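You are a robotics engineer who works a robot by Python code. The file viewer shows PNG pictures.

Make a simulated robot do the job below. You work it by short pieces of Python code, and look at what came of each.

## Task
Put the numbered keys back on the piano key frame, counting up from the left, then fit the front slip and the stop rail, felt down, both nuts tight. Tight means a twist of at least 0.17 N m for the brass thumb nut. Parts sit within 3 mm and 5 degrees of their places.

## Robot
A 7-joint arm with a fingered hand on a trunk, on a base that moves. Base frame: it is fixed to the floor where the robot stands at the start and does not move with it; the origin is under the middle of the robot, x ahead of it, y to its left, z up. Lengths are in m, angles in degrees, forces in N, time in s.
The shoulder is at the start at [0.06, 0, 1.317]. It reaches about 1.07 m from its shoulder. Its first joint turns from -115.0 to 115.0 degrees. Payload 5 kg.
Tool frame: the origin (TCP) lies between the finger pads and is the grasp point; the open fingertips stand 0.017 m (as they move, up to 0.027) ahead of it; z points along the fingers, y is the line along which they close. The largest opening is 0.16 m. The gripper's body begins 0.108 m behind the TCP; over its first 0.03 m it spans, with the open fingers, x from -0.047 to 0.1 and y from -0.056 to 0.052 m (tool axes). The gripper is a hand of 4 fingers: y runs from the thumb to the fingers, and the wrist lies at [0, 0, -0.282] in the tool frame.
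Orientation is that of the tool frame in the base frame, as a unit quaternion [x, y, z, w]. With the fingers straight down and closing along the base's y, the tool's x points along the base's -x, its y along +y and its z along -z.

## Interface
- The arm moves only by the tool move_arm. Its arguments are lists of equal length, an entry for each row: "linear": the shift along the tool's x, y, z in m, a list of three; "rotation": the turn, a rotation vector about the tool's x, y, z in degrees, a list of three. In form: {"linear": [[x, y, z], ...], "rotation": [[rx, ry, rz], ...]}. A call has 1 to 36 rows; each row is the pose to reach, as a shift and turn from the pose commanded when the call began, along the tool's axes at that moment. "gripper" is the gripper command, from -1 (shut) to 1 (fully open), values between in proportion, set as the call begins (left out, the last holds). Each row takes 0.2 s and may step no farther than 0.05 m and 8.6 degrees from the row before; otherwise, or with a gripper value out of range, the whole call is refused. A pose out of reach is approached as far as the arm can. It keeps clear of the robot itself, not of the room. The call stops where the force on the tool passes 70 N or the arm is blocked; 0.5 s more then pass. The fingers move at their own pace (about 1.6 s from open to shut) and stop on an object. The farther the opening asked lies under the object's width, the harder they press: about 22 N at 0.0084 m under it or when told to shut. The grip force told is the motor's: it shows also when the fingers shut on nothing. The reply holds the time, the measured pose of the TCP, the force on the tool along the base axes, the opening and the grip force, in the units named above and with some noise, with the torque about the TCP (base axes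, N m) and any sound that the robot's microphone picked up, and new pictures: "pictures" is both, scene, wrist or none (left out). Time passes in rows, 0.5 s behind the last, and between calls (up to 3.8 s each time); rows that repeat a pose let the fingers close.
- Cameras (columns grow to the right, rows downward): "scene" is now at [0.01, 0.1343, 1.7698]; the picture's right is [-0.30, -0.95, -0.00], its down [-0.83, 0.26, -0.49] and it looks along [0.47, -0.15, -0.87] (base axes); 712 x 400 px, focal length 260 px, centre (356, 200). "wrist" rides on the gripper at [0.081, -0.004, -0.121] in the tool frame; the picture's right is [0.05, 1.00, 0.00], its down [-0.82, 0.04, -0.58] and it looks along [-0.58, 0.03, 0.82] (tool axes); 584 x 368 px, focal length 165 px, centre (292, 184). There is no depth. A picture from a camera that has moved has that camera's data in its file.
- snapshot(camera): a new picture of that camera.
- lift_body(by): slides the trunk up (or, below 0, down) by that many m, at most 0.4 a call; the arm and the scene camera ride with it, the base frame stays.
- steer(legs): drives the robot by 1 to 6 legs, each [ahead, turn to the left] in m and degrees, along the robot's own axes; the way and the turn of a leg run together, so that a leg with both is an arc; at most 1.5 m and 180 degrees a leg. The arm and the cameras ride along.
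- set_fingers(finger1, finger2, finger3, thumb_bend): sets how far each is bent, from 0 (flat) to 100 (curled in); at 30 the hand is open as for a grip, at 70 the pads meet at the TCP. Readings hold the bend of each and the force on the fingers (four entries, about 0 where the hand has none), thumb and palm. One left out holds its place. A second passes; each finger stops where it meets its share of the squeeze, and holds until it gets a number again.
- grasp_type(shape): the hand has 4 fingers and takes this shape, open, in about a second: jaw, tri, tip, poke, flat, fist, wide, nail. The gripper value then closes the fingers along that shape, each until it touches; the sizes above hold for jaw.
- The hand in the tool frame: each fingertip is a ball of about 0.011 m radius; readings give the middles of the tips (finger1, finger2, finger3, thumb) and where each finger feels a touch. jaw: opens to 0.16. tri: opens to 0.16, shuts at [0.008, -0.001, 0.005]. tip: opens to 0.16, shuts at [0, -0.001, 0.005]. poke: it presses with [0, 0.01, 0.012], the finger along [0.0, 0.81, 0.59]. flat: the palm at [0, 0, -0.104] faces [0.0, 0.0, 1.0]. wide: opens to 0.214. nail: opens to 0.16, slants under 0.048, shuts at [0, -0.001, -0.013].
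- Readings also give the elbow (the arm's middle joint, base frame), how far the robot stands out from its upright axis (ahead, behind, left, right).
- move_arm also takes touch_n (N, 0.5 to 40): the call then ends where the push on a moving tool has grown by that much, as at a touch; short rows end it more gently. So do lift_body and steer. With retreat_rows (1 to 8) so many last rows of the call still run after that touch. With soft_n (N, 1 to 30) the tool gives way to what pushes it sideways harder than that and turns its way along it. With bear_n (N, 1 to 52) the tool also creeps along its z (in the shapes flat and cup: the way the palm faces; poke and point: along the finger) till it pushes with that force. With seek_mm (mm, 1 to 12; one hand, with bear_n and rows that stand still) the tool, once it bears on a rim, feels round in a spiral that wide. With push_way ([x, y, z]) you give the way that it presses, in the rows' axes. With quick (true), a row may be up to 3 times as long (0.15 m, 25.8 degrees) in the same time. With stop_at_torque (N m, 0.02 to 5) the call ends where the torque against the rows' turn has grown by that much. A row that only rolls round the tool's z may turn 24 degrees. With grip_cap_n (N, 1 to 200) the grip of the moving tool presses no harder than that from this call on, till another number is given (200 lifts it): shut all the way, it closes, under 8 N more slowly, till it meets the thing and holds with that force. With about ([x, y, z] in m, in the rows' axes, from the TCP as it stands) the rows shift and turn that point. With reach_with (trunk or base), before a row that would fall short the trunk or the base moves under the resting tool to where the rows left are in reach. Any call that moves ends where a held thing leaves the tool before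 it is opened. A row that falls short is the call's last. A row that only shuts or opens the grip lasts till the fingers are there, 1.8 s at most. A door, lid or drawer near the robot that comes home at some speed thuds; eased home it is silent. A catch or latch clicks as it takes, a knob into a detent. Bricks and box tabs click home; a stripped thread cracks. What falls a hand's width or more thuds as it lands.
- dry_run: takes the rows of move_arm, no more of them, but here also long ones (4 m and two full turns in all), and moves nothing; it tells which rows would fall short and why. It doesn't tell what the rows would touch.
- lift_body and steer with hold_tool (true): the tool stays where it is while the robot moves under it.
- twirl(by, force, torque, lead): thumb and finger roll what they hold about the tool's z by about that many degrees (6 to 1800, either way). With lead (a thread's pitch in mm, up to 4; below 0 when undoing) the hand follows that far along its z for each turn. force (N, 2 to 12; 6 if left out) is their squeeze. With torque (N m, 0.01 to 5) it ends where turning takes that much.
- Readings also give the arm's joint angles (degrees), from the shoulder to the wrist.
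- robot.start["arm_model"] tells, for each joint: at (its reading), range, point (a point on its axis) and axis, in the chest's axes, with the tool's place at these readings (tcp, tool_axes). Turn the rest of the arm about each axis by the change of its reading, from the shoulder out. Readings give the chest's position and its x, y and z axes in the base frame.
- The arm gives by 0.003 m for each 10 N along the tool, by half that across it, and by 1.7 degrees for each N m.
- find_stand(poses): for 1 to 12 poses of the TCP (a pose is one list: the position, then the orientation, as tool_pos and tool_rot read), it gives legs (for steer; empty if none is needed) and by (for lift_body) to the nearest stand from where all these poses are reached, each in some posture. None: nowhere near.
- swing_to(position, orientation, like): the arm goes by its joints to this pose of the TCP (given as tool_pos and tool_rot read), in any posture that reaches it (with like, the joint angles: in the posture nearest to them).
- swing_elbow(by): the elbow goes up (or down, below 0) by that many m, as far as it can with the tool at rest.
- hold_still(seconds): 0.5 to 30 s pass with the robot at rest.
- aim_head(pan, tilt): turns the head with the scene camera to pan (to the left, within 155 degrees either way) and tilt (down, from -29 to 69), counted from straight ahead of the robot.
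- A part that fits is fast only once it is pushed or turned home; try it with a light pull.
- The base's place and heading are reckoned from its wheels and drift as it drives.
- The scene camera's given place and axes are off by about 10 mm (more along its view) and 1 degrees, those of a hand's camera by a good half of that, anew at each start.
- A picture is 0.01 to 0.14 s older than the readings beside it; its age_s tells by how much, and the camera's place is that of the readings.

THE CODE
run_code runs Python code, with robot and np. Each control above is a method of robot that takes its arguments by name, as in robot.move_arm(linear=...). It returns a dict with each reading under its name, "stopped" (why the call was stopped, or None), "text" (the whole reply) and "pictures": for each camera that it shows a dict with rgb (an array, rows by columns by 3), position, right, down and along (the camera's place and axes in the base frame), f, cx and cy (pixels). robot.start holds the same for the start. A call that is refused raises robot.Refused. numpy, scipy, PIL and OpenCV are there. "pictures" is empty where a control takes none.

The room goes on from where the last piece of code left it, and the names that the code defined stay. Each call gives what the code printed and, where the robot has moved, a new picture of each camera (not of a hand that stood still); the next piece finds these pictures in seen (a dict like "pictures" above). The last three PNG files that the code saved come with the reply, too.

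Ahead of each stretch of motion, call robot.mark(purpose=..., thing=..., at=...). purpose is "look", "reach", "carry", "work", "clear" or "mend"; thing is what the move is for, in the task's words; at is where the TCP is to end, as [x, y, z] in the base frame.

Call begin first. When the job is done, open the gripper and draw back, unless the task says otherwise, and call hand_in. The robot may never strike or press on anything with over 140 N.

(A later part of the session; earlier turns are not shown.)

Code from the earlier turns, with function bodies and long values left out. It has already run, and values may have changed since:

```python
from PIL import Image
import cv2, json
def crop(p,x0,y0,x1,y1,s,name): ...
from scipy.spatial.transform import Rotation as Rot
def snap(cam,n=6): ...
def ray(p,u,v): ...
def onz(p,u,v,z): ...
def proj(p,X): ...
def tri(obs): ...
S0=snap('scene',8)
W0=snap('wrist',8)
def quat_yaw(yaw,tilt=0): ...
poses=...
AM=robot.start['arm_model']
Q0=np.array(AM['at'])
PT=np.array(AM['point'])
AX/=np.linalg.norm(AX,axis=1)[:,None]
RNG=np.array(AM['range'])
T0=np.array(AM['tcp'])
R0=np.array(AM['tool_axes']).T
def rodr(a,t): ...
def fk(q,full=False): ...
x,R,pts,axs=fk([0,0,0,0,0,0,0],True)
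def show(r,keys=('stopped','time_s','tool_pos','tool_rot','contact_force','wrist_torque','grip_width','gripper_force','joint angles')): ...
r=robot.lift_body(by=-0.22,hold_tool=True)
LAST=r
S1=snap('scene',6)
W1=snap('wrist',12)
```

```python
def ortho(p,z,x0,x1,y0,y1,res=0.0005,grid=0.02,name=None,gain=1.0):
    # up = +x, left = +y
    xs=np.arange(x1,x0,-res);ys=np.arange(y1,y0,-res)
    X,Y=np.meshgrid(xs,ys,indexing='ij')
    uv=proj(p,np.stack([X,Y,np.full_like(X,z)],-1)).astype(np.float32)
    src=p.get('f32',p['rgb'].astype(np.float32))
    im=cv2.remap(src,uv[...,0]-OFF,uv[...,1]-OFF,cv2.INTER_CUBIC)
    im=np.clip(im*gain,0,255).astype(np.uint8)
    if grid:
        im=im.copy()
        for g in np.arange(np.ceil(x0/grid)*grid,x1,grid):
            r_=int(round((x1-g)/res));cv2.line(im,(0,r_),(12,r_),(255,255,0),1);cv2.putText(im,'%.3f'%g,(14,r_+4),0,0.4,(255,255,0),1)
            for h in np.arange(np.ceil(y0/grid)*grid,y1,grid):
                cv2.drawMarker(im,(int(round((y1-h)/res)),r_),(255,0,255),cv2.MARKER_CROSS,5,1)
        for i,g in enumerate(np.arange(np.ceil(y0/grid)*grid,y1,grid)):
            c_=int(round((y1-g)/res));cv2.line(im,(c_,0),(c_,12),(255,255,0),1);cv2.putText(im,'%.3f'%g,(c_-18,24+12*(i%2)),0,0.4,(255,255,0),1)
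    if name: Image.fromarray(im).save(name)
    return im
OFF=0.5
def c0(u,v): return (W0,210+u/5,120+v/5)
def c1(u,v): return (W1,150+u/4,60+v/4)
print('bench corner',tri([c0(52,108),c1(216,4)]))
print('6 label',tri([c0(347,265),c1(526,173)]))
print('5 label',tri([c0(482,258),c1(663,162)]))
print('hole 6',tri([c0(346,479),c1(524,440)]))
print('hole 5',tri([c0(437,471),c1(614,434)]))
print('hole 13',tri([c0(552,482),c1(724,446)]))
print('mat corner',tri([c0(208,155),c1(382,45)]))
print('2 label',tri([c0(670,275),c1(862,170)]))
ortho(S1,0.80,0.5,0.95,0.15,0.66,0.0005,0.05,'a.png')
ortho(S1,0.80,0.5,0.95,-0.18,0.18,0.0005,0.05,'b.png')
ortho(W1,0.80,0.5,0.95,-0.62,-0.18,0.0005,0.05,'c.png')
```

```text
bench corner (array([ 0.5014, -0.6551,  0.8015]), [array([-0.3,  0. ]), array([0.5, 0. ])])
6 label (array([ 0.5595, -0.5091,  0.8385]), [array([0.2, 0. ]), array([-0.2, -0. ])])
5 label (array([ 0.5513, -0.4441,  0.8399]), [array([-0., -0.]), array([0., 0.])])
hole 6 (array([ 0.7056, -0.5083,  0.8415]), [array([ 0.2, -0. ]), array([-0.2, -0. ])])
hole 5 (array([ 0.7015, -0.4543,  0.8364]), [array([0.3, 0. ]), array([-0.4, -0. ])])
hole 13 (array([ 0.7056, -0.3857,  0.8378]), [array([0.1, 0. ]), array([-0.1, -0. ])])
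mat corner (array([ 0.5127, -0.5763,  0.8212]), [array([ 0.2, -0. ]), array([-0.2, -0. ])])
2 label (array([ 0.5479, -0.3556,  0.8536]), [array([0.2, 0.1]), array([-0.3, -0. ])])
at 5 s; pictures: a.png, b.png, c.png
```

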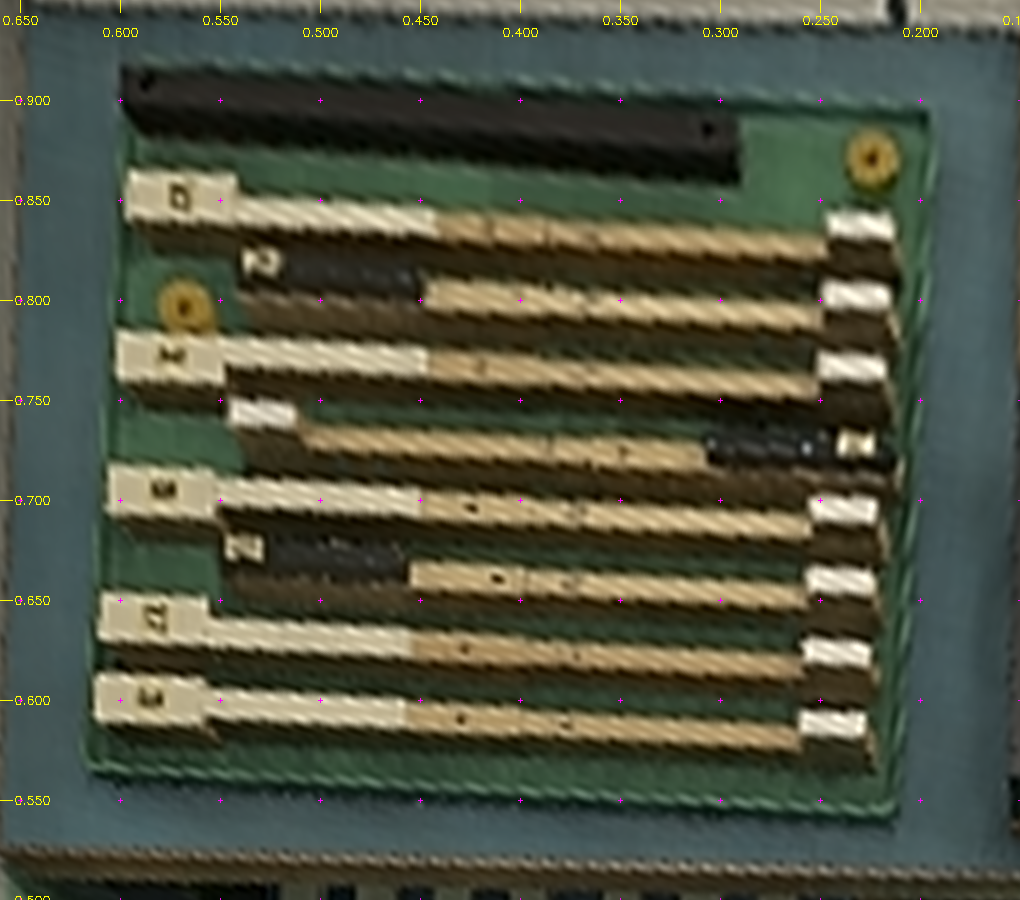

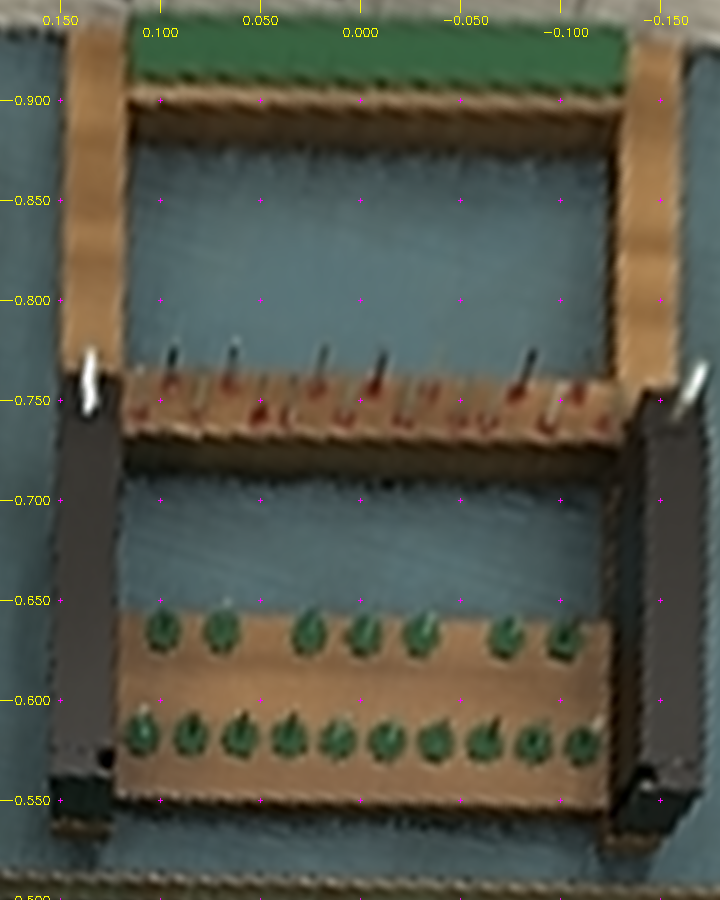

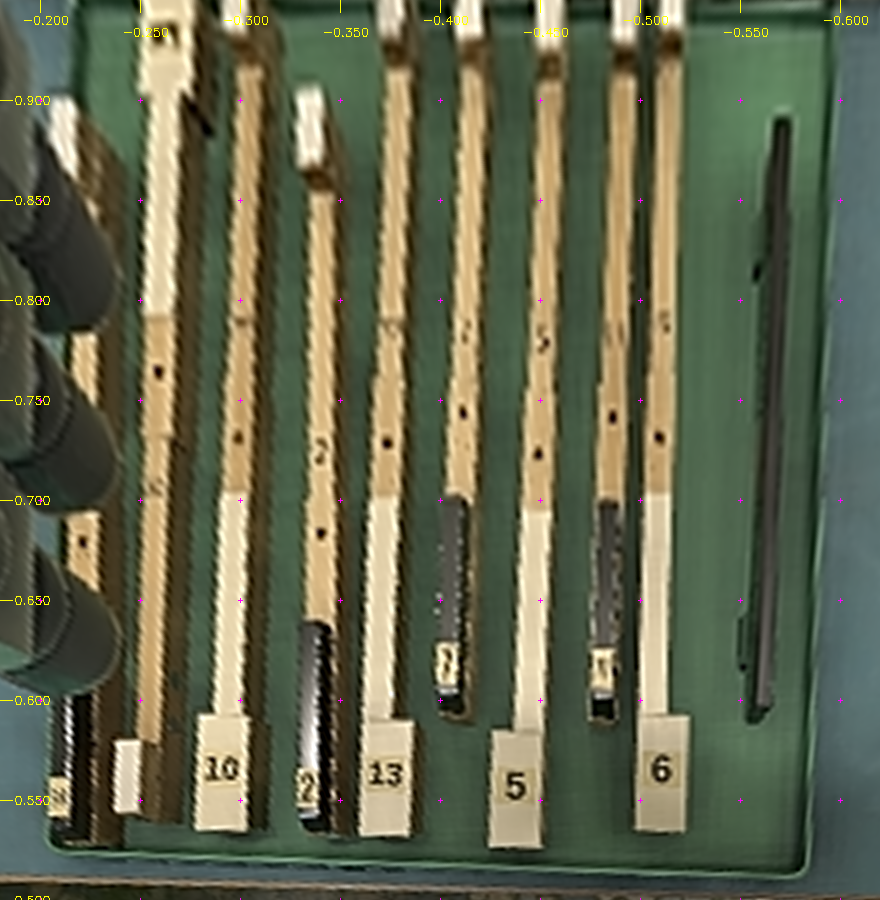

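```python
from scipy.spatial.transform import Slerp
from scipy.optimize import least_squares
def Ryaw(yaw,pitch=0,roll=0):
    # yaw about base z; pitch about the closing axis, roll about the key axis (both before yaw, base axes)
    return Rot.from_euler('z',yaw,degrees=True)*Rot.from_euler('y',pitch,degrees=True)*Rot.from_euler('x',roll,degrees=True)*Rot.from_quat([0,1,0,0])
def ik(x,R,q0,chest,w=1e-3,q3=None):
    x=np.array(x)-chest;Rm=R.as_matrix()
    def res(q):
        a,b=fk(q)
        e=np.r_[(a-x),0.3*Rot.from_matrix(b@Rm.T).as_rotvec(),w*np.radians(q-q0)]
        if q3 is not None: e=np.r_[e,0.02*np.radians(q[2]-q3)]
        return e
    s=least_squares(res,np.clip(q0,RNG[:,0]+.1,RNG[:,1]-.1),bounds=(RNG[:,0],RNG[:,1]))
    return s.x,np.linalg.norm(s.fun[:6])
CH=np.array(LAST['chest position']);q=np.array(LAST['joint angles'])
for x,yaw in [((0.70,-0.48,0.84),0),((0.72,-0.25,0.84),0),((0.72,0,0.88),0),((0.74,0.39,0.84),-90),((0.82,0.39,0.84),-90),((0.58,0.39,0.84),-90),((0.72,0.39,0.84),90),((0.72,-0.25,0.84),180),((0.72,-0.25,0.84),-179)]:
    for q3 in (0,25,50):
        qq,e=ik(x,Ryaw(yaw),np.array([20,45,q3,70,-50,80,-100.]),CH,q3=q3);print(x,yaw,np.round(qq),round(e,4))
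```

```text
(0.7, -0.48, 0.84) 0 [  45.   52.    0.   71.  -18.   67. -153.] 0.0
(0.7, -0.48, 0.84) 0 [  59.   55.   25.   71.  -43.   69. -140.] 0.0
(0.7, -0.48, 0.84) 0 [  71.   63.   50.   71.  -70.   79. -132.] 0.0
(0.72, -0.25, 0.84) 0 [  26.   37.    0.  100.  -13.   50. -129.] 0.0
(0.72, -0.25, 0.84) 0 [  45.   40.   25.  100.  -36.   53. -113.] 0.0
(0.72, -0.25, 0.84) 0 [  63.   49.   50.  100.  -63.   63. -100.] 0.0
(0.72, 0, 0.88) 0 [   0.   27.    0.  111.  -13.   49. -103.] 0.0
(0.72, 0, 0.88) 0 [ 21.  29.  25. 111. -31.  51. -89.] 0.0
(0.72, 0, 0.88) 0 [ 40.  37.  50. 111. -53.  58. -76.] 0.0
(0.74, 0.39, 0.84) -90 [-37.  48.  -0.  79. -17.  62.  20.] 0.0
(0.74, 0.39, 0.84) -90 [-21.  51.  25.  79. -41.  65.  34.] 0.0
(0.74, 0.39, 0.84) -90 [ -8.  59.  50.  79. -68.  75.  43.] 0.0
(0.82, 0.39, 0.84) -90 [-33.  59.   0.  59. -21.  74.  12.] 0.0
(0.82, 0.39, 0.84) -90 [-21.  61.  25.  59. -46.  77.  23.] 0.0
(0.82, 0.39, 0.84) -90 [-11.  68.  50.  59. -73.  85.  30.] 0.0
(0.58, 0.39, 0.84) -90 [-47.  34.  -0. 106. -12.  47.  35.] 0.0
(0.58, 0.39, 0.84) -90 [-27.  37.  25. 106. -35.  49.  51.] 0.0
(0.58, 0.39, 0.84) -90 [ -9.  46.  50. 106. -61.  59.  65.] 0.0
(0.72, 0.39, 0.84) 90 [ -38.   46.    0.   83.  -16.   60. -158.] 0.0
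(0.72, 0.39, 0.84) 90 [ -21.   49.   25.   83.  -40.   63. -144.] 0.0
(0.72, 0.39, 0.84) 90 [  -7.   58.   50.   83.  -67.   73. -134.] 0.0
(0.72, -0.25, 0.84) 180 [ 26.  37.  -0. 100. -13.  50.  50.] 0.0
(0.72, -0.25, 0.84) 180 [ 45.  40.  25. 100. -36.  53.  66.] 0.0
(0.72, -0.25, 0.84) 180 [  25.   37.   -3.  100. -164.  -50. -106.] 0.0021
(0.72, -0.25, 0.84) -179 [ 26.  37.  -0. 100. -13.  50.  49.] 0.0
(0.72, -0.25, 0.84) -179 [ 45.  40.  25. 100. -36.  53.  65.] 0.0
(0.72, -0.25, 0.84) -179 [  25.   37.   -3.  100. -164.  -50. -107.] 0.0021
at 5 s; pictures: none, as the robot has not moved
```

```python
RC0=None
def meas(r): return np.array(r['tool_pos']),Rot.from_quat(r['tool_rot'])
CMD=list(meas(LAST))
LOG=[]
def rows_for(P,Rs,base=None):
    p0,r0=base or CMD
    return [r0.inv().apply(p-p0).tolist() for p in P],[(r0.inv()*r).as_rotvec(degrees=True).tolist() for r in Rs]
def plan(wps,step=0.045,astep=8.0,blend=0.02,ease=True,start=None):
    # wps: list of (pos,Rot); polyline with rounded corners, resampled evenly in cost
    p0,r0=start or CMD
    ps=[np.array(p0,float)]+[np.array(w[0],float) for w in wps];rs=[r0]+[w[1] for w in wps]
    D=[];
    for i in range(len(ps)-1):
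        L=np.linalg.norm(ps[i+1]-ps[i]);rv=(rs[i].inv()*rs[i+1]).as_rotvec();A=np.degrees(np.linalg.norm(rv))
        st=wps[i][2] if len(wps[i])>2 else step
        D.append(max(L/st,A/astep,1e-6))
    S=np.r_[0,np.cumsum(D)];n=max(1,int(np.ceil(S[-1]-1e-6)))
    sl=Slerp(S,Rot.concatenate(rs));ss=np.linspace(0,S[-1],n+1)[1:];ss[-1]=S[-1]
    P=np.stack([np.interp(ss,S,np.array(ps)[:,k]) for k in range(3)],1)
    return list(P),[sl(s) for s in ss]
def run(P,Rs,hold=0,**kw):
    global LAST,CMD
    P=list(P)+[P[-1]]*hold;Rs=list(Rs)+[Rs[-1]]*hold
    lin,rot=rows_for(P,Rs)
    kw.setdefault('pictures','none')
    r=robot.move_arm(linear=lin,rotation=rot,**kw)
    LAST=r;LOG.append({k:v for k,v in r.items() if k!='pictures'})
    if r['stopped'] or 'bear_n' in kw or 'soft_n' in kw: CMD=list(meas(r))
    else: CMD=[np.array(P[-1]),Rs[-1]]
    return r
def go(wps,hold=0,step=0.045,astep=8.0,**kw):
    P,Rs=plan(wps,step,astep);return run(P,Rs,hold,**kw)
def st(r=None):
    r=r or LAST;p,R=meas(r)
    e=(R*Rot.from_quat([0,1,0,0]).inv()).as_euler('ZYX',degrees=True)
    print('t',r['time_s'],'pos',p,'ypr',np.round(e,2),'dCMD',np.round((p-CMD[0])*1000,1),'F',r['contact_force'],'T',r['wrist_torque'],'w',r['grip_width'],'gf',r['gripper_force'],'ff',r['finger forces'],'q',r['joint angles'],'STOP',r['stopped'])
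    ex=[l for l in r['text'].split('\n') if l.split(':')[0] not in KNOWN]
    if ex: print('   ',ex)
KNOWN=set(l.split(':')[0] for l in LAST['text'].split('\n'))
V={'W1':W1}
def look(name,n=10):
    p=snap('wrist',n);del p['all'];p['read']={k:v for k,v in LAST.items() if k!='pictures'};V[name]=p;return p
robot.mark(purpose='reach',thing='key 1',at=[0.74,0.39,0.93])
go([((0.70,-0.24,1.0),Ryaw(0))]);st();look('a')
go([((0.72,-0.06,0.96),Ryaw(0))]);st();look('b')
for k in 'ab': crop(V[k],0,0,584,300,2.5,k+'.png')
```

```text
t 7.0 pos [ 0.6984 -0.239   0.9998] ypr [-0.23  0.11 -0.23] dCMD [-1.6  1.  -0.2] F [0.2, 0.3, 0.1] T [0.01, 0.01, 0.05] w 0.16 gf 0.0 ff [0.0, 0.1, 0.1, 0.1, 0.0, 0.0] q [69.3, 32.5, 57.7, 98.8, -52.1, 77.6, -114.6] STOP None
    ["joints allow a turn about the tool's z of: [310.0, -60.0]"]
t 8.4 pos [ 0.7179 -0.0618  0.9621] ypr [-0.23  0.11 -0.23] dCMD [-2.1 -1.8  2.1] F [0.4, -0.7, 0.0] T [0.04, -0.02, 0.04] w 0.16 gf 0.0 ff [0.1, 0.0, 0.0, 0.0, 0.1, 0.1] q [53.2, 31.7, 59.2, 107.6, -51.1, 69.6, -89.7] STOP None
    ["joints allow a turn about the tool's z of: [290.0, -90.0]"]
at 8 s; pictures: scene, wrist, a.png, b.png
```

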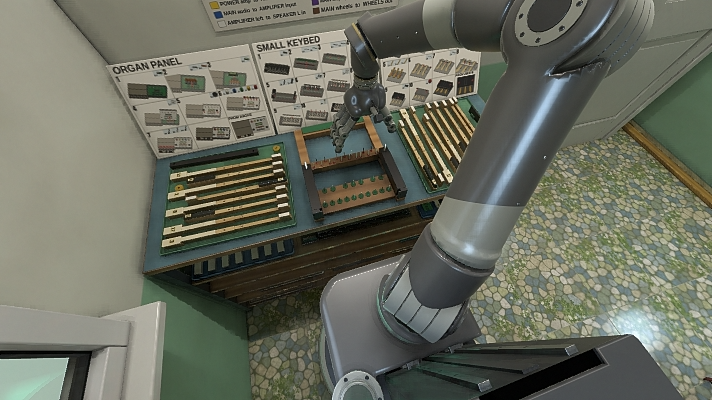

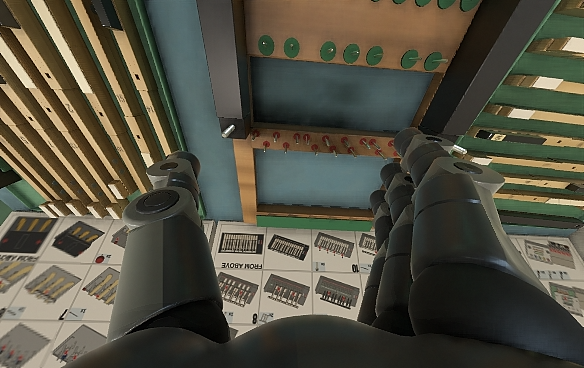

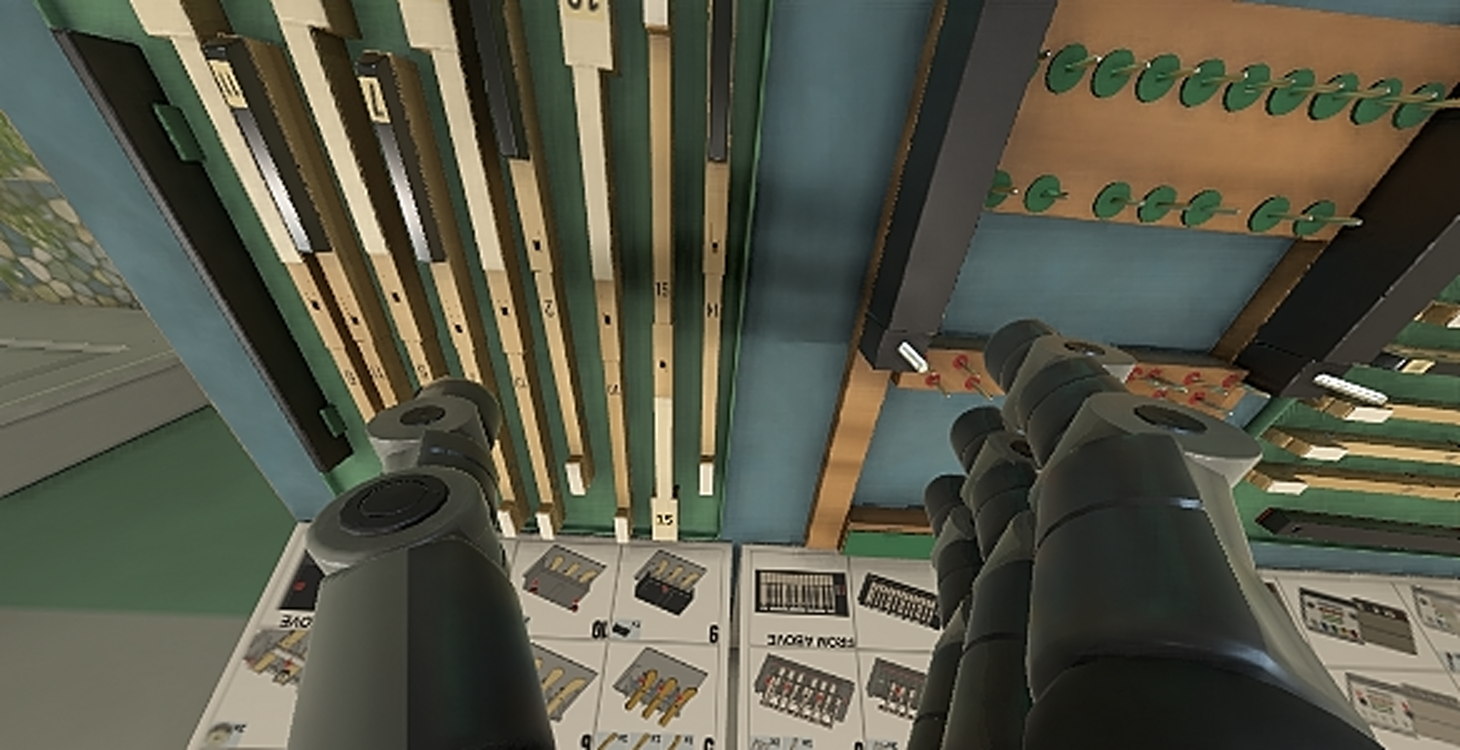

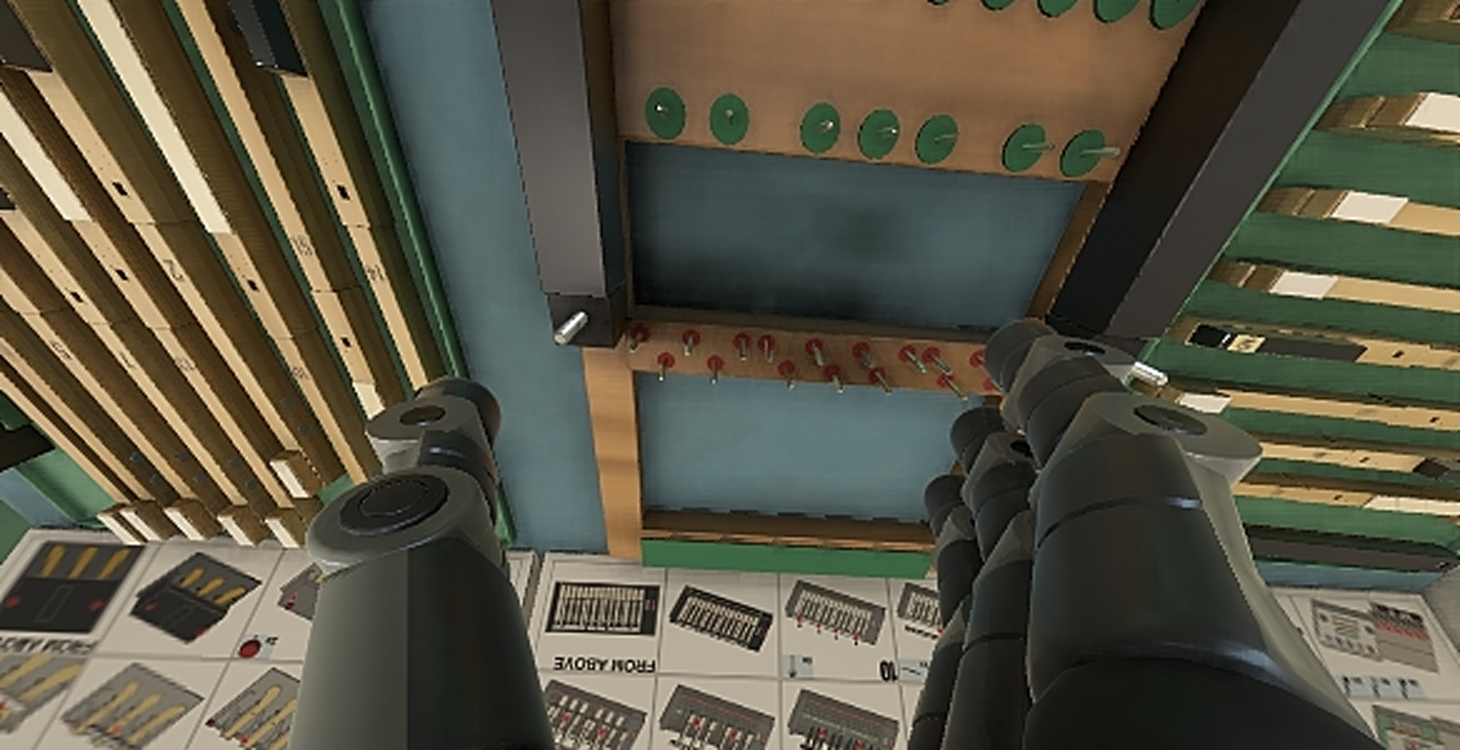

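```python
def handpose(p):
    # tool pose from the wrist camera's stated pose
    Rc=np.stack([p['right'],p['down'],p['along']],1)
    R=Rot.from_matrix(Rc@RCT.T);return p['position']-R.apply(TCT),R
# nominal mount
ts=[];rs=[]
for p in (V['a'],V['b']):
    x,R=meas(p['read']);Rc=np.stack([p['right'],p['down'],p['along']],1)
    print(R.inv().apply(p['position']-x),'\n',R.as_matrix().T@Rc, p['position'])
x,R=meas(robot.start);p=robot.start['pictures']['wrist'];print(R.inv().apply(p['position']-x),'\n',R.as_matrix().T@np.stack([p['right'],p['down'],p['along']],1))
print(seen['wrist']['position'],seen['wrist']['along'])
go([((0.67,0.05,0.95),Ryaw(-15))]);st();look('c')
go([((0.69,0.20,0.96),Ryaw(-55))]);st();look('d')
for k in 'cd': crop(V[k],0,0,584,300,2.5,k+'.png')
```

```text
[ 0.0797 -0.0058 -0.1192] 
 [[ 0.0534 -0.8155 -0.5763]
 [ 0.9986  0.0431  0.0317]
 [-0.001  -0.5772  0.8165]] [ 0.6189 -0.244   1.1192]
[ 0.0814 -0.0035 -0.1188] 
 [[ 0.0535 -0.8154 -0.5765]
 [ 0.9986  0.0438  0.0308]
 [ 0.0002 -0.5774  0.8165]] [ 0.6367 -0.0645  1.0811]
[ 0.0798 -0.0042 -0.1217] 
 [[ 0.0537 -0.816  -0.5756]
 [ 0.9986  0.0442  0.0305]
 [ 0.0007 -0.5764  0.8173]]
[ 0.6367 -0.0645  1.0811] [ 0.575   0.0252 -0.8178]
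t 9.4 pos [0.6677 0.0477 0.9508] ypr [-15.17   0.1   -0.13] dCMD [-2.3 -2.3  0.8] F [-1.2, 0.4, 0.5] T [0.02, 0.0, 0.02] w 0.16 gf 0.0 ff [0.0, 0.1, 0.0, 0.0, 0.1, 0.0] q [45.9, 25.5, 61.7, 117.2, -45.1, 62.9, -61.1] STOP None
    ["joints allow a turn about the tool's z of: [250.0, -120.0]"]
t 10.8 pos [0.6858 0.2007 0.9588] ypr [-55.28  -0.37  -0.45] dCMD [-4.2  0.7 -1.2] F [0.1, 0.2, 1.0] T [-0.01, -0.05, -0.01] w 0.16 gf 0.0 ff [0.1, 0.0, 0.0, 0.0, 0.0, 0.0] q [16.5, 29.2, 50.3, 105.9, -45.2, 67.9, -8.3] STOP None
    ["joints allow a turn about the tool's z of: [200.0, -170.0]"]
at 11 s; pictures: scene, wrist, c.png, d.png
```

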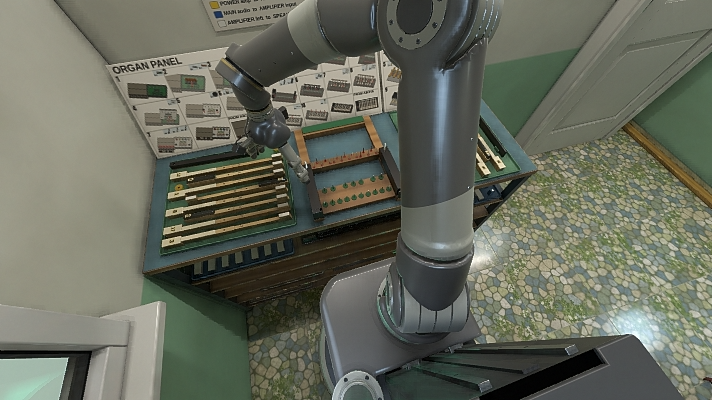

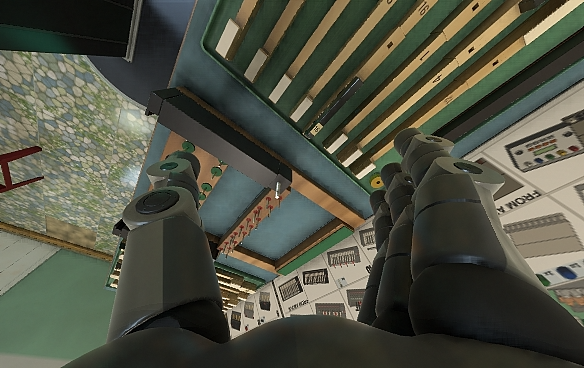

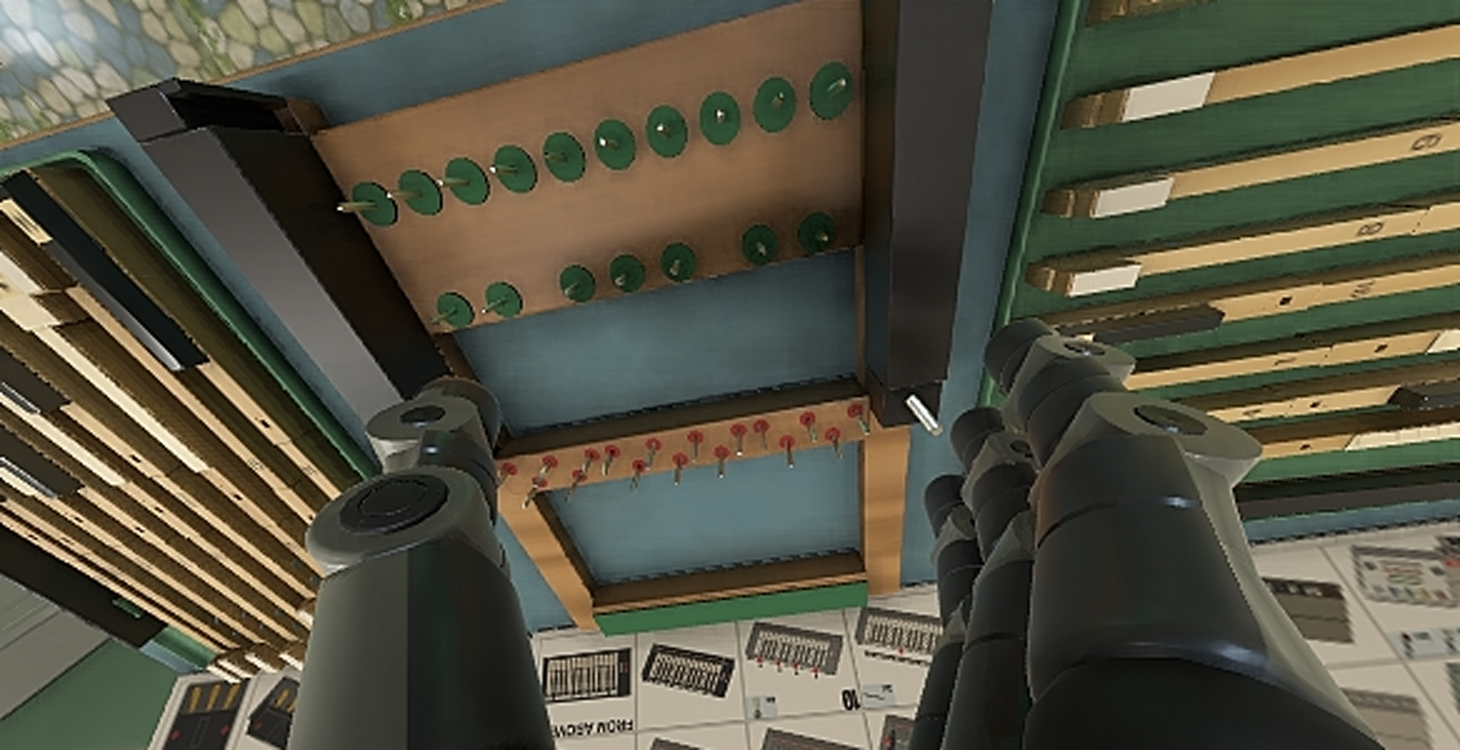

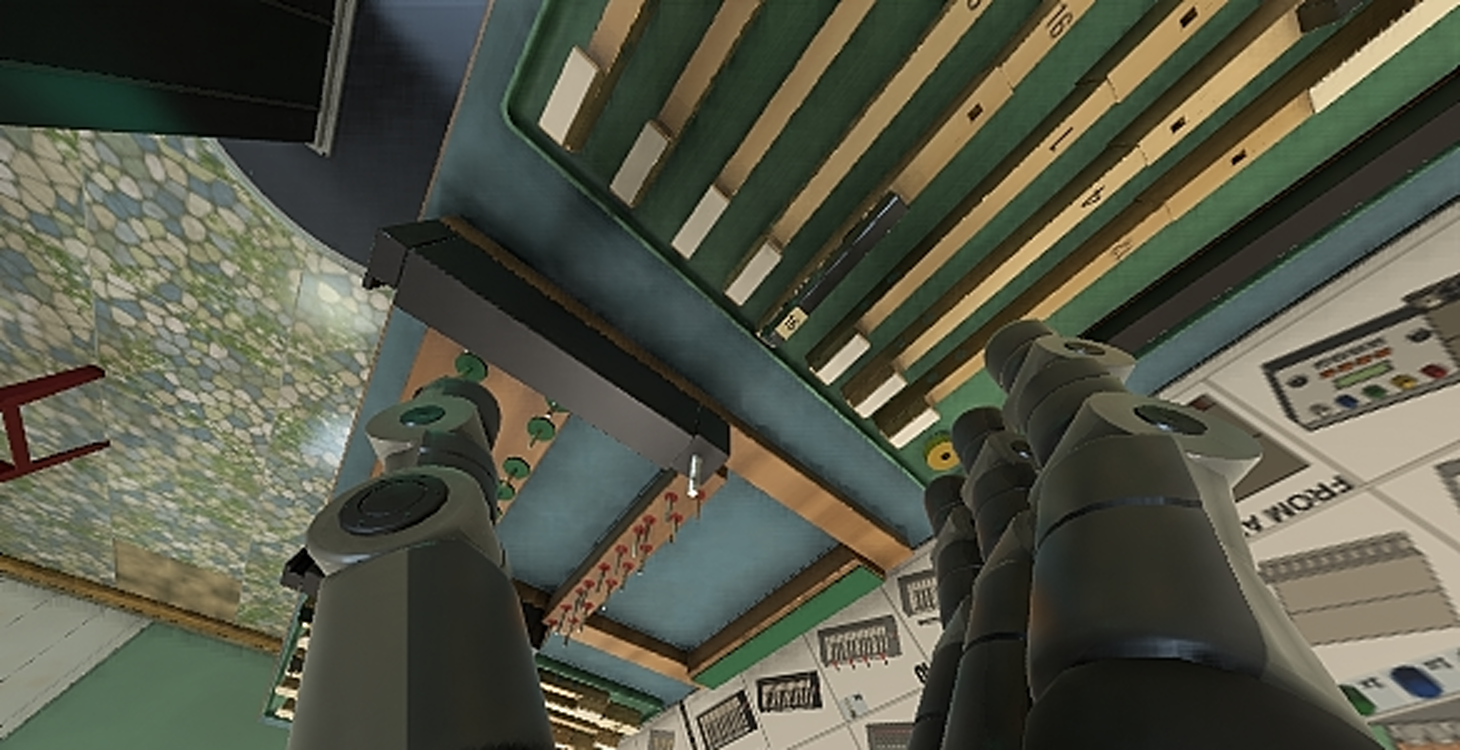

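```python
def c(k,u,v): return (V[k],u/2.5,v/2.5)
print('W10',tri([c('a',1067,68),c('c',373,204)]))
print('W1',tri([c('a',1415,105),c('c',832,90),]))
print('B7',tri([c('b',665,112),c('c',453,311)]))
print('B1',tri([c('a',1314,217),c('b',1083,152),c('c',818,233)]))
print('B4',tri([c('a',1156,203),c('b',879,134),c('c',626,272)]))
print('red1',tri([c('c',855,411),c('d',670,498)]))
print('redB7',tri([c('a',932,381),c('b',665,360)]))
print('red w9',tri([c('a',960,362),c('b',690,337),c('c',548,462)]))
print('studR base',tri([c('a',903,347),c('b',580,318)]))
print('studR top',tri([c('a',922,366),c('b',562,337)]))
print('studL base',tri([c('a',1320,381),c('c',912,399),c('d',696,457)]))
print('studL top',tri([c('a',1382,398),c('c',937,430),c('d',692,492),c('b',1162,379)]))
print('cheekL top back inner',tri([c('b',1105,334),c('c',887,388),c('d',672,470)]))
print('cheekR top back inner',tri([c('a',936,333),c('b',606,294)]))
print('back felt front right',tri([c('a',845,532),c('b',643,540),c('c',596,615)]))
print('back felt back right',tri([c('a',845,555),c('b',643,566),c('c',603,636)]))
ortho(V['c'],0.822,0.52,0.78,-0.17,0.17,0.00028,0.02,'c.png')
ortho(V['b'],0.835,0.6,0.78,-0.17,0.17,0.00028,0.02,'b.png')
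```

```text
W10 (array([ 0.5708, -0.0913,  0.8593]), [array([ 0.9, -2.1]), array([1.4, 1.8])])
W1 (array([0.5723, 0.1126, 0.8345]), [array([ 0.7, -0.8]), array([0.1, 1. ])])
B7 (array([ 0.6182, -0.0947,  0.845 ]), [array([0.4, 1.2]), array([-0.7, -0.7])])
B1 (array([0.6233, 0.1011, 0.8371]), [array([ 1. , -0.8]), array([-0.9,  2. ]), array([-0.3, -0.8])])
B4 (array([0.6209, 0.0019, 0.8392]), [array([ 1. , -0.9]), array([-0.8,  1.4]), array([ 0.1, -0.1])])
red1 (array([0.7091, 0.1063, 0.8785]), [array([-0.1,  2.5]), array([-1.2, -1.7])])
redB7 (array([ 0.73  , -0.0987,  0.853 ]), [array([ 0.2, -0.9]), array([-0. ,  1.1])])
red w9 (array([ 0.7159, -0.0842,  0.8532]), [array([ 0.3, -0.6]), array([-0.1,  1.3]), array([-0.2, -0.5])])
studR base (array([ 0.7002, -0.136 ,  0.8762]), [array([ 0.1, -0.4]), array([0. , 0.6])])
studR top (array([ 0.7003, -0.1352,  0.9047]), [array([ 0.1, -0.7]), array([0. , 0.9])])
studL base (array([0.7091, 0.1379, 0.873 ]), [array([ 0.2, -0.8]), array([0.1, 1. ]), array([ 0.1, -0.1])])
studL top (array([0.7077, 0.1375, 0.9041]), [array([1.3, 0.4]), array([-0.7, -0.3]), array([-1. , -1.4]), array([-1.1,  2. ])])
cheekL top back inner (array([0.6972, 0.124 , 0.8773]), [array([-1.4,  2.6]), array([0.5, 0.7]), array([-2.2, -1.7])])
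cheekR top back inner (array([ 0.6885, -0.121 ,  0.8799]), [array([ 0.4, -1.3]), array([0. , 1.7])])
back felt front right (array([ 0.8872, -0.1245,  0.8454]), [array([ 0.2, -0. ]), array([-0.2,  0.6]), array([ 0. , -0.5])])
back felt back right (array([ 0.9064, -0.1232,  0.8555]), [array([-0.1, -0.2]), array([0.2, 0.4]), array([-0.1, -0.2])])
at 11 s; pictures: c.png, b.png
```

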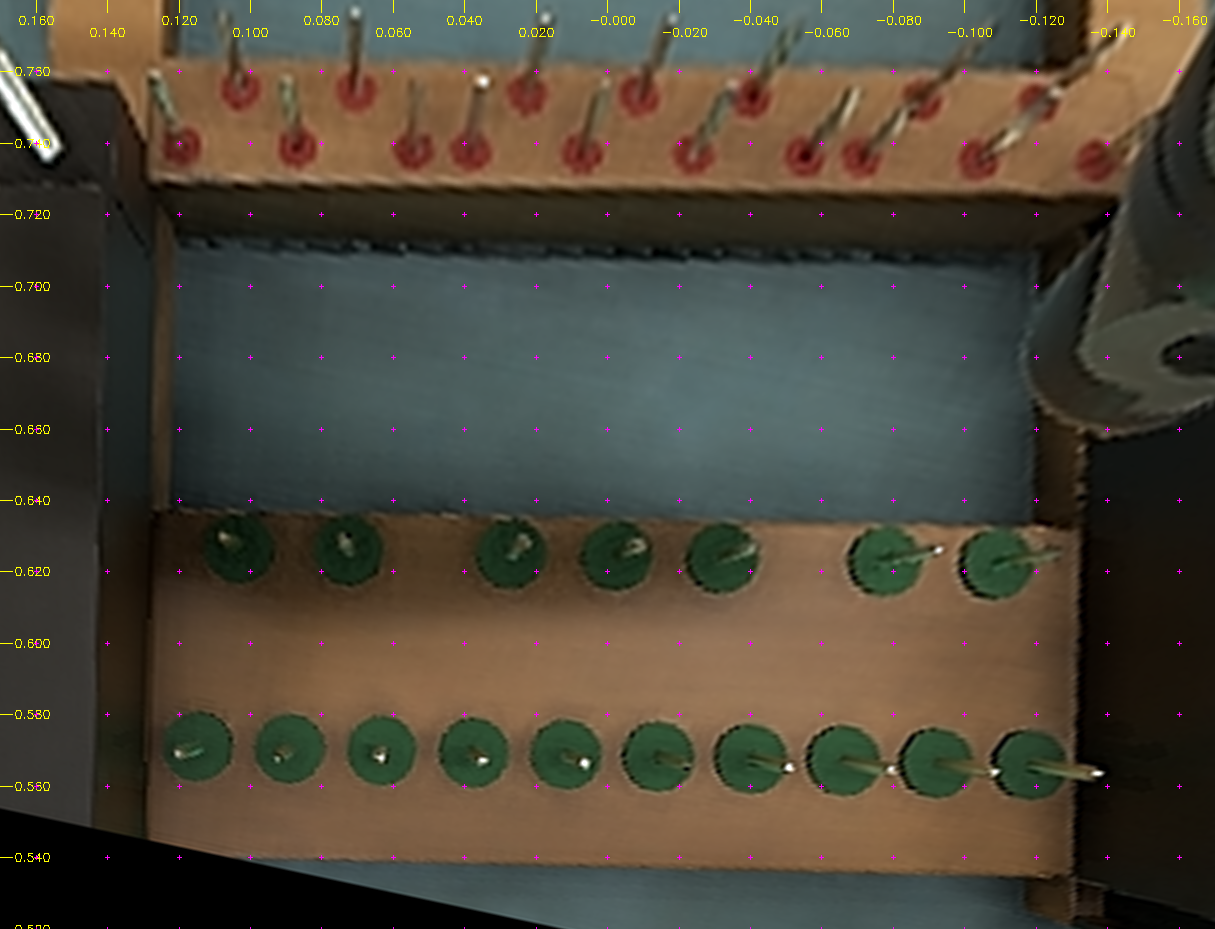

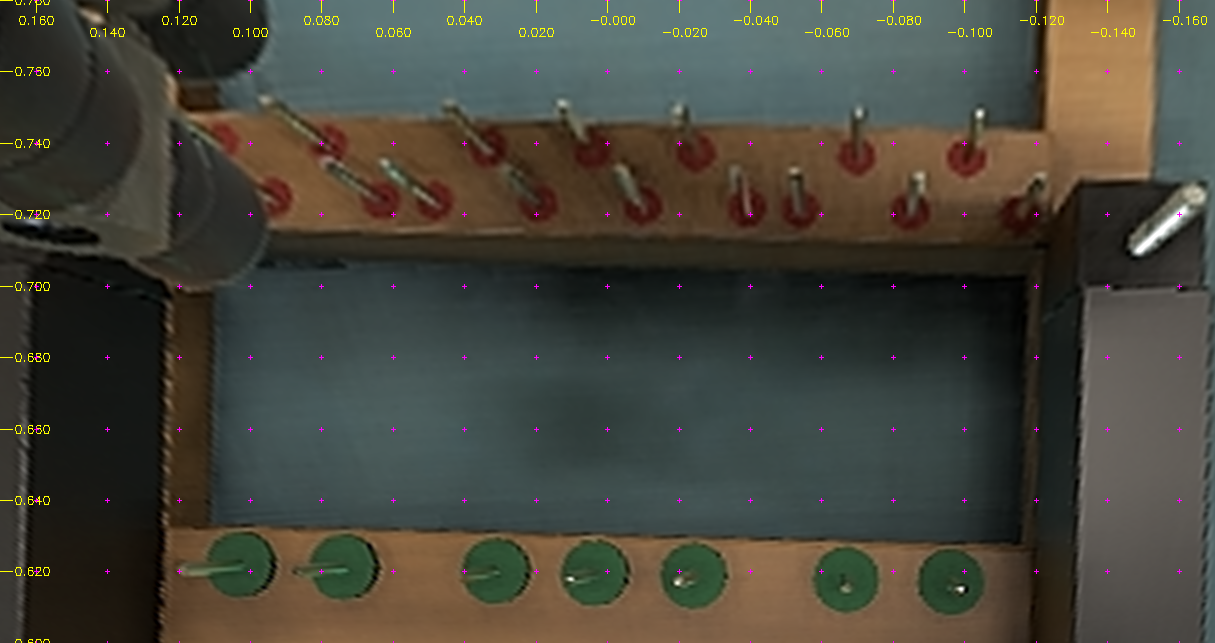

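```python
from scipy import ndimage as ndi
def blobs(p,z,x0,x1,y0,y1,kind,rad):
    res=0.00025
    im=ortho(p,z,x0,x1,y0,y1,res,0).astype(float)
    R_,G_,B_=im[...,0],im[...,1],im[...,2]
    if kind=='g': m=(G_>R_*1.08)&(G_>B_*1.12)
    else: m=(R_-G_)/(R_+G_+1)>0.29
    k=lambda r:cv2.getStructuringElement(cv2.MORPH_ELLIPSE,(2*r+1,2*r+1))
    m=m.astype(np.uint8)
    lab,n=ndi.label(m)
    # hough-like: correlate with a ring template
    rr=rad/res;Y,X=np.mgrid[-int(rr*1.4):int(rr*1.4)+1,-int(rr*1.4):int(rr*1.4)+1];d=np.hypot(X,Y)
    T=((d<rr)&(d>rr*.45)).astype(np.float32);T/=T.sum();U=((d>rr*1.05)&(d<rr*1.3)).astype(np.float32);U/=U.sum()
    sc=cv2.filter2D(m.astype(np.float32),-1,T-U)
    pk=(sc==ndi.maximum_filter(sc,int(rr*2)))&(sc>0.4)
    out=[]
    for i,j in zip(*np.nonzero(pk)):
        if any(np.hypot(i-a,j-b)<rr for a,b,_ in out): continue
        # refine by the boundary
        cs=np.array([i,j],float)
        th=np.linspace(0,2*np.pi,72,endpoint=False);rs=np.linspace(.55*rr,1.35*rr,40)
        if kind=='g': F=np.clip(((G_-R_)/(G_+R_+8)+0.15)/0.3,0,1)
        else: F=np.clip(((R_-G_)/(R_+G_+1)-0.17)/0.25,0,1)
        pts=[]
        for t in th:
            v=ndi.map_coordinates(F,[cs[0]+rs*np.sin(t),cs[1]+rs*np.cos(t)],order=1)
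            idx=np.nonzero((v[:-1]>=.5)&(v[1:]<.5))[0]
            if len(idx)==1:
                a=idx[0];r_=rs[a]+(v[a]-.5)/(v[a]-v[a+1])*(rs[1]-rs[0]);pts.append(cs+r_*np.array([np.sin(t),np.cos(t)]))
        if len(pts)<36: continue
        pts=np.array(pts)
        s=least_squares(lambda q:np.linalg.norm(pts-q[:2],axis=1)-q[2],[*cs,rr],loss='cauchy',f_scale=1.0)
        out.append((s.x[0],s.x[1],s.x[2]*res))
    return [(np.array([x1-a*res,y1-b*res,z]),r_) for a,b,r_ in out]
BL={}
for k in ['a','b','c','d','W1']:
    g=blobs(V[k],0.835,0.53,0.66,-0.16,0.16,'g',0.0092);r_=blobs(V[k],0.85,0.68,0.77,-0.16,0.16,'r',0.0047)
    BL[k]=(g,r_)
    print(k)
    for b in sorted(g,key=lambda b:(b[0][0]>0.595,-b[0][1])): print('  g',b[0][:2],round(b[1]*1000,2))
    for b in sorted(r_,key=lambda b:-b[0][1]): print('  r',b[0][:2],round(b[1]*1000,2))
```

```text
a
  g [0.5737 0.115 ] 9.4
  g [0.573  0.0912] 9.35
  g [0.5724 0.0674] 9.24
  g [0.5718 0.0433] 9.3
  g [0.5711 0.0195] 9.21
  g [ 0.5706 -0.0045] 9.23
  g [ 0.57   -0.0288] 9.31
  g [ 0.5693 -0.0527] 9.25
  g [ 0.5687 -0.0767] 9.21
  g [0.6254 0.1043] 9.3
  g [0.6249 0.0756] 9.44
  g [0.6237 0.0336] 9.31
  g [0.6231 0.0061] 9.27
  g [ 0.6224 -0.0212] 9.32
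  g [ 0.6214 -0.0635] 9.34
  g [ 0.6205 -0.0921] 9.03
  r [0.7225 0.1122] 4.54
  r [0.7362 0.0977] 4.76
  r [0.7219 0.0838] 4.69
  r [0.7359 0.0694] 4.4
  r [0.7202 0.0555] 3.88
  r [0.7208 0.0423] 4.52
  r [ 0.7331 -0.0685] 4.32
  r [ 0.718  -0.0822] 4.68
  r [ 0.732  -0.0965] 4.54
b
  g [0.5694 0.1135] 9.81
  g [0.6221 0.1028] 9.36
  g [0.6213 0.0739] 9.32
  g [0.6202 0.0313] 9.23
  g [0.6196 0.0036] 9.22
  g [ 0.6189 -0.0241] 9.2
  g [ 0.6178 -0.0669] 9.19
  g [ 0.6171 -0.0963] 9.29
  r [0.7341 0.0977] 4.59
  r [0.7195 0.0837] 4.62
  r [0.7335 0.0693] 4.69
  r [0.7186 0.0554] 4.79
  r [0.7185 0.0415] 4.83
  r [0.7325 0.0275] 4.91
  r [0.7179 0.0141] 4.88
  r [0.7317 0.0001] 4.92
  r [ 0.7173 -0.0132] 4.93
  r [ 0.7312 -0.0271] 4.9
  r [ 0.7167 -0.0407] 4.98
  r [ 0.7163 -0.0546] 4.9
  r [ 0.7302 -0.0695] 4.65
  r [ 0.7157 -0.0835] 5.0
  r [ 0.7298 -0.0983] 4.85
  r [ 0.7146 -0.1124] 5.07
c
  g [0.572  0.1122] 9.31
  g [0.5715 0.0877] 9.27
  g [0.571  0.0633] 9.25
  g [0.5704 0.0388] 9.29
  g [0.5699 0.0143] 9.35
  g [ 0.5694 -0.0102] 9.34
  g [ 0.5688 -0.0348] 9.32
  g [ 0.5683 -0.0593] 9.36
  g [ 0.5677 -0.084 ] 9.33
  g [ 0.5671 -0.1089] 9.46
  g [0.6248 0.1012] 9.41
  g [0.6242 0.0722] 9.34
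  g [0.6233 0.029 ] 9.28
  g [0.6227 0.0009] 9.36
  g [ 0.6221 -0.027 ] 9.35
  g [ 0.6212 -0.0704] 9.38
  g [ 0.6206 -0.1001] 9.5
  r [0.7225 0.1129] 4.61
  r [0.7364 0.0984] 4.77
  r [0.722  0.0842] 4.7
  r [0.7361 0.0696] 4.83
  r [0.7213 0.0553] 4.66
  r [0.7211 0.0411] 4.7
  r [0.7352 0.0271] 4.59
  r [0.7206 0.0135] 4.81
  r [ 0.7348 -0.0007] 4.78
  r [ 0.7203 -0.0141] 4.77
  r [ 0.7337 -0.0289] 4.07
  r [ 0.7197 -0.0417] 4.79
  r [ 0.7196 -0.0558] 4.68
  r [ 0.7333 -0.0711] 4.32
  r [ 0.7189 -0.0849] 4.7
  r [ 0.7329 -0.0996] 4.58
  r [ 0.7185 -0.1142] 4.65
d
  g [0.5708 0.0829] 9.44
  g [0.6241 0.0669] 9.46
  g [0.6231 0.0232] 9.49
  g [ 0.622  -0.0054] 9.77
  r [0.7386 0.0974] 3.77
  r [0.7234 0.0825] 4.45
  r [0.7377 0.0677] 4.27
  r [0.7228 0.0532] 4.21
  r [0.7222 0.0388] 4.0
  r [0.7366 0.0249] 4.51
  r [0.7222 0.0109] 4.41
  r [ 0.736  -0.0036] 4.1
  r [ 0.7214 -0.0174] 4.24
  r [ 0.7356 -0.0315] 4.19
  r [ 0.721  -0.0449] 4.02
  r [ 0.7346 -0.0743] 3.65
  r [ 0.7201 -0.089 ] 3.64
  r [ 0.7197 -0.1192] 3.64
W1
  g [0.5758 0.1152] 8.87
  g [0.5754 0.0914] 8.98
  g [0.5748 0.068 ] 8.98
  g [0.5741 0.0443] 8.81
  g [0.5738 0.0204] 8.8
  g [ 0.5733 -0.0028] 8.85
  g [ 0.5728 -0.0264] 8.7
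  g [ 0.5722 -0.0501] 8.71
  g [0.6274 0.1049] 8.77
  g [0.6275 0.0762] 9.64
  g [0.6263 0.0349] 9.26
  g [0.6258 0.0078] 9.3
  g [ 0.6253 -0.0191] 9.26
  g [ 0.624  -0.0597] 8.38
  r [0.7231 0.1113] 4.04
  r [0.7228 0.0825] 3.51
at 11 s; pictures: none, as the robot has not moved
```

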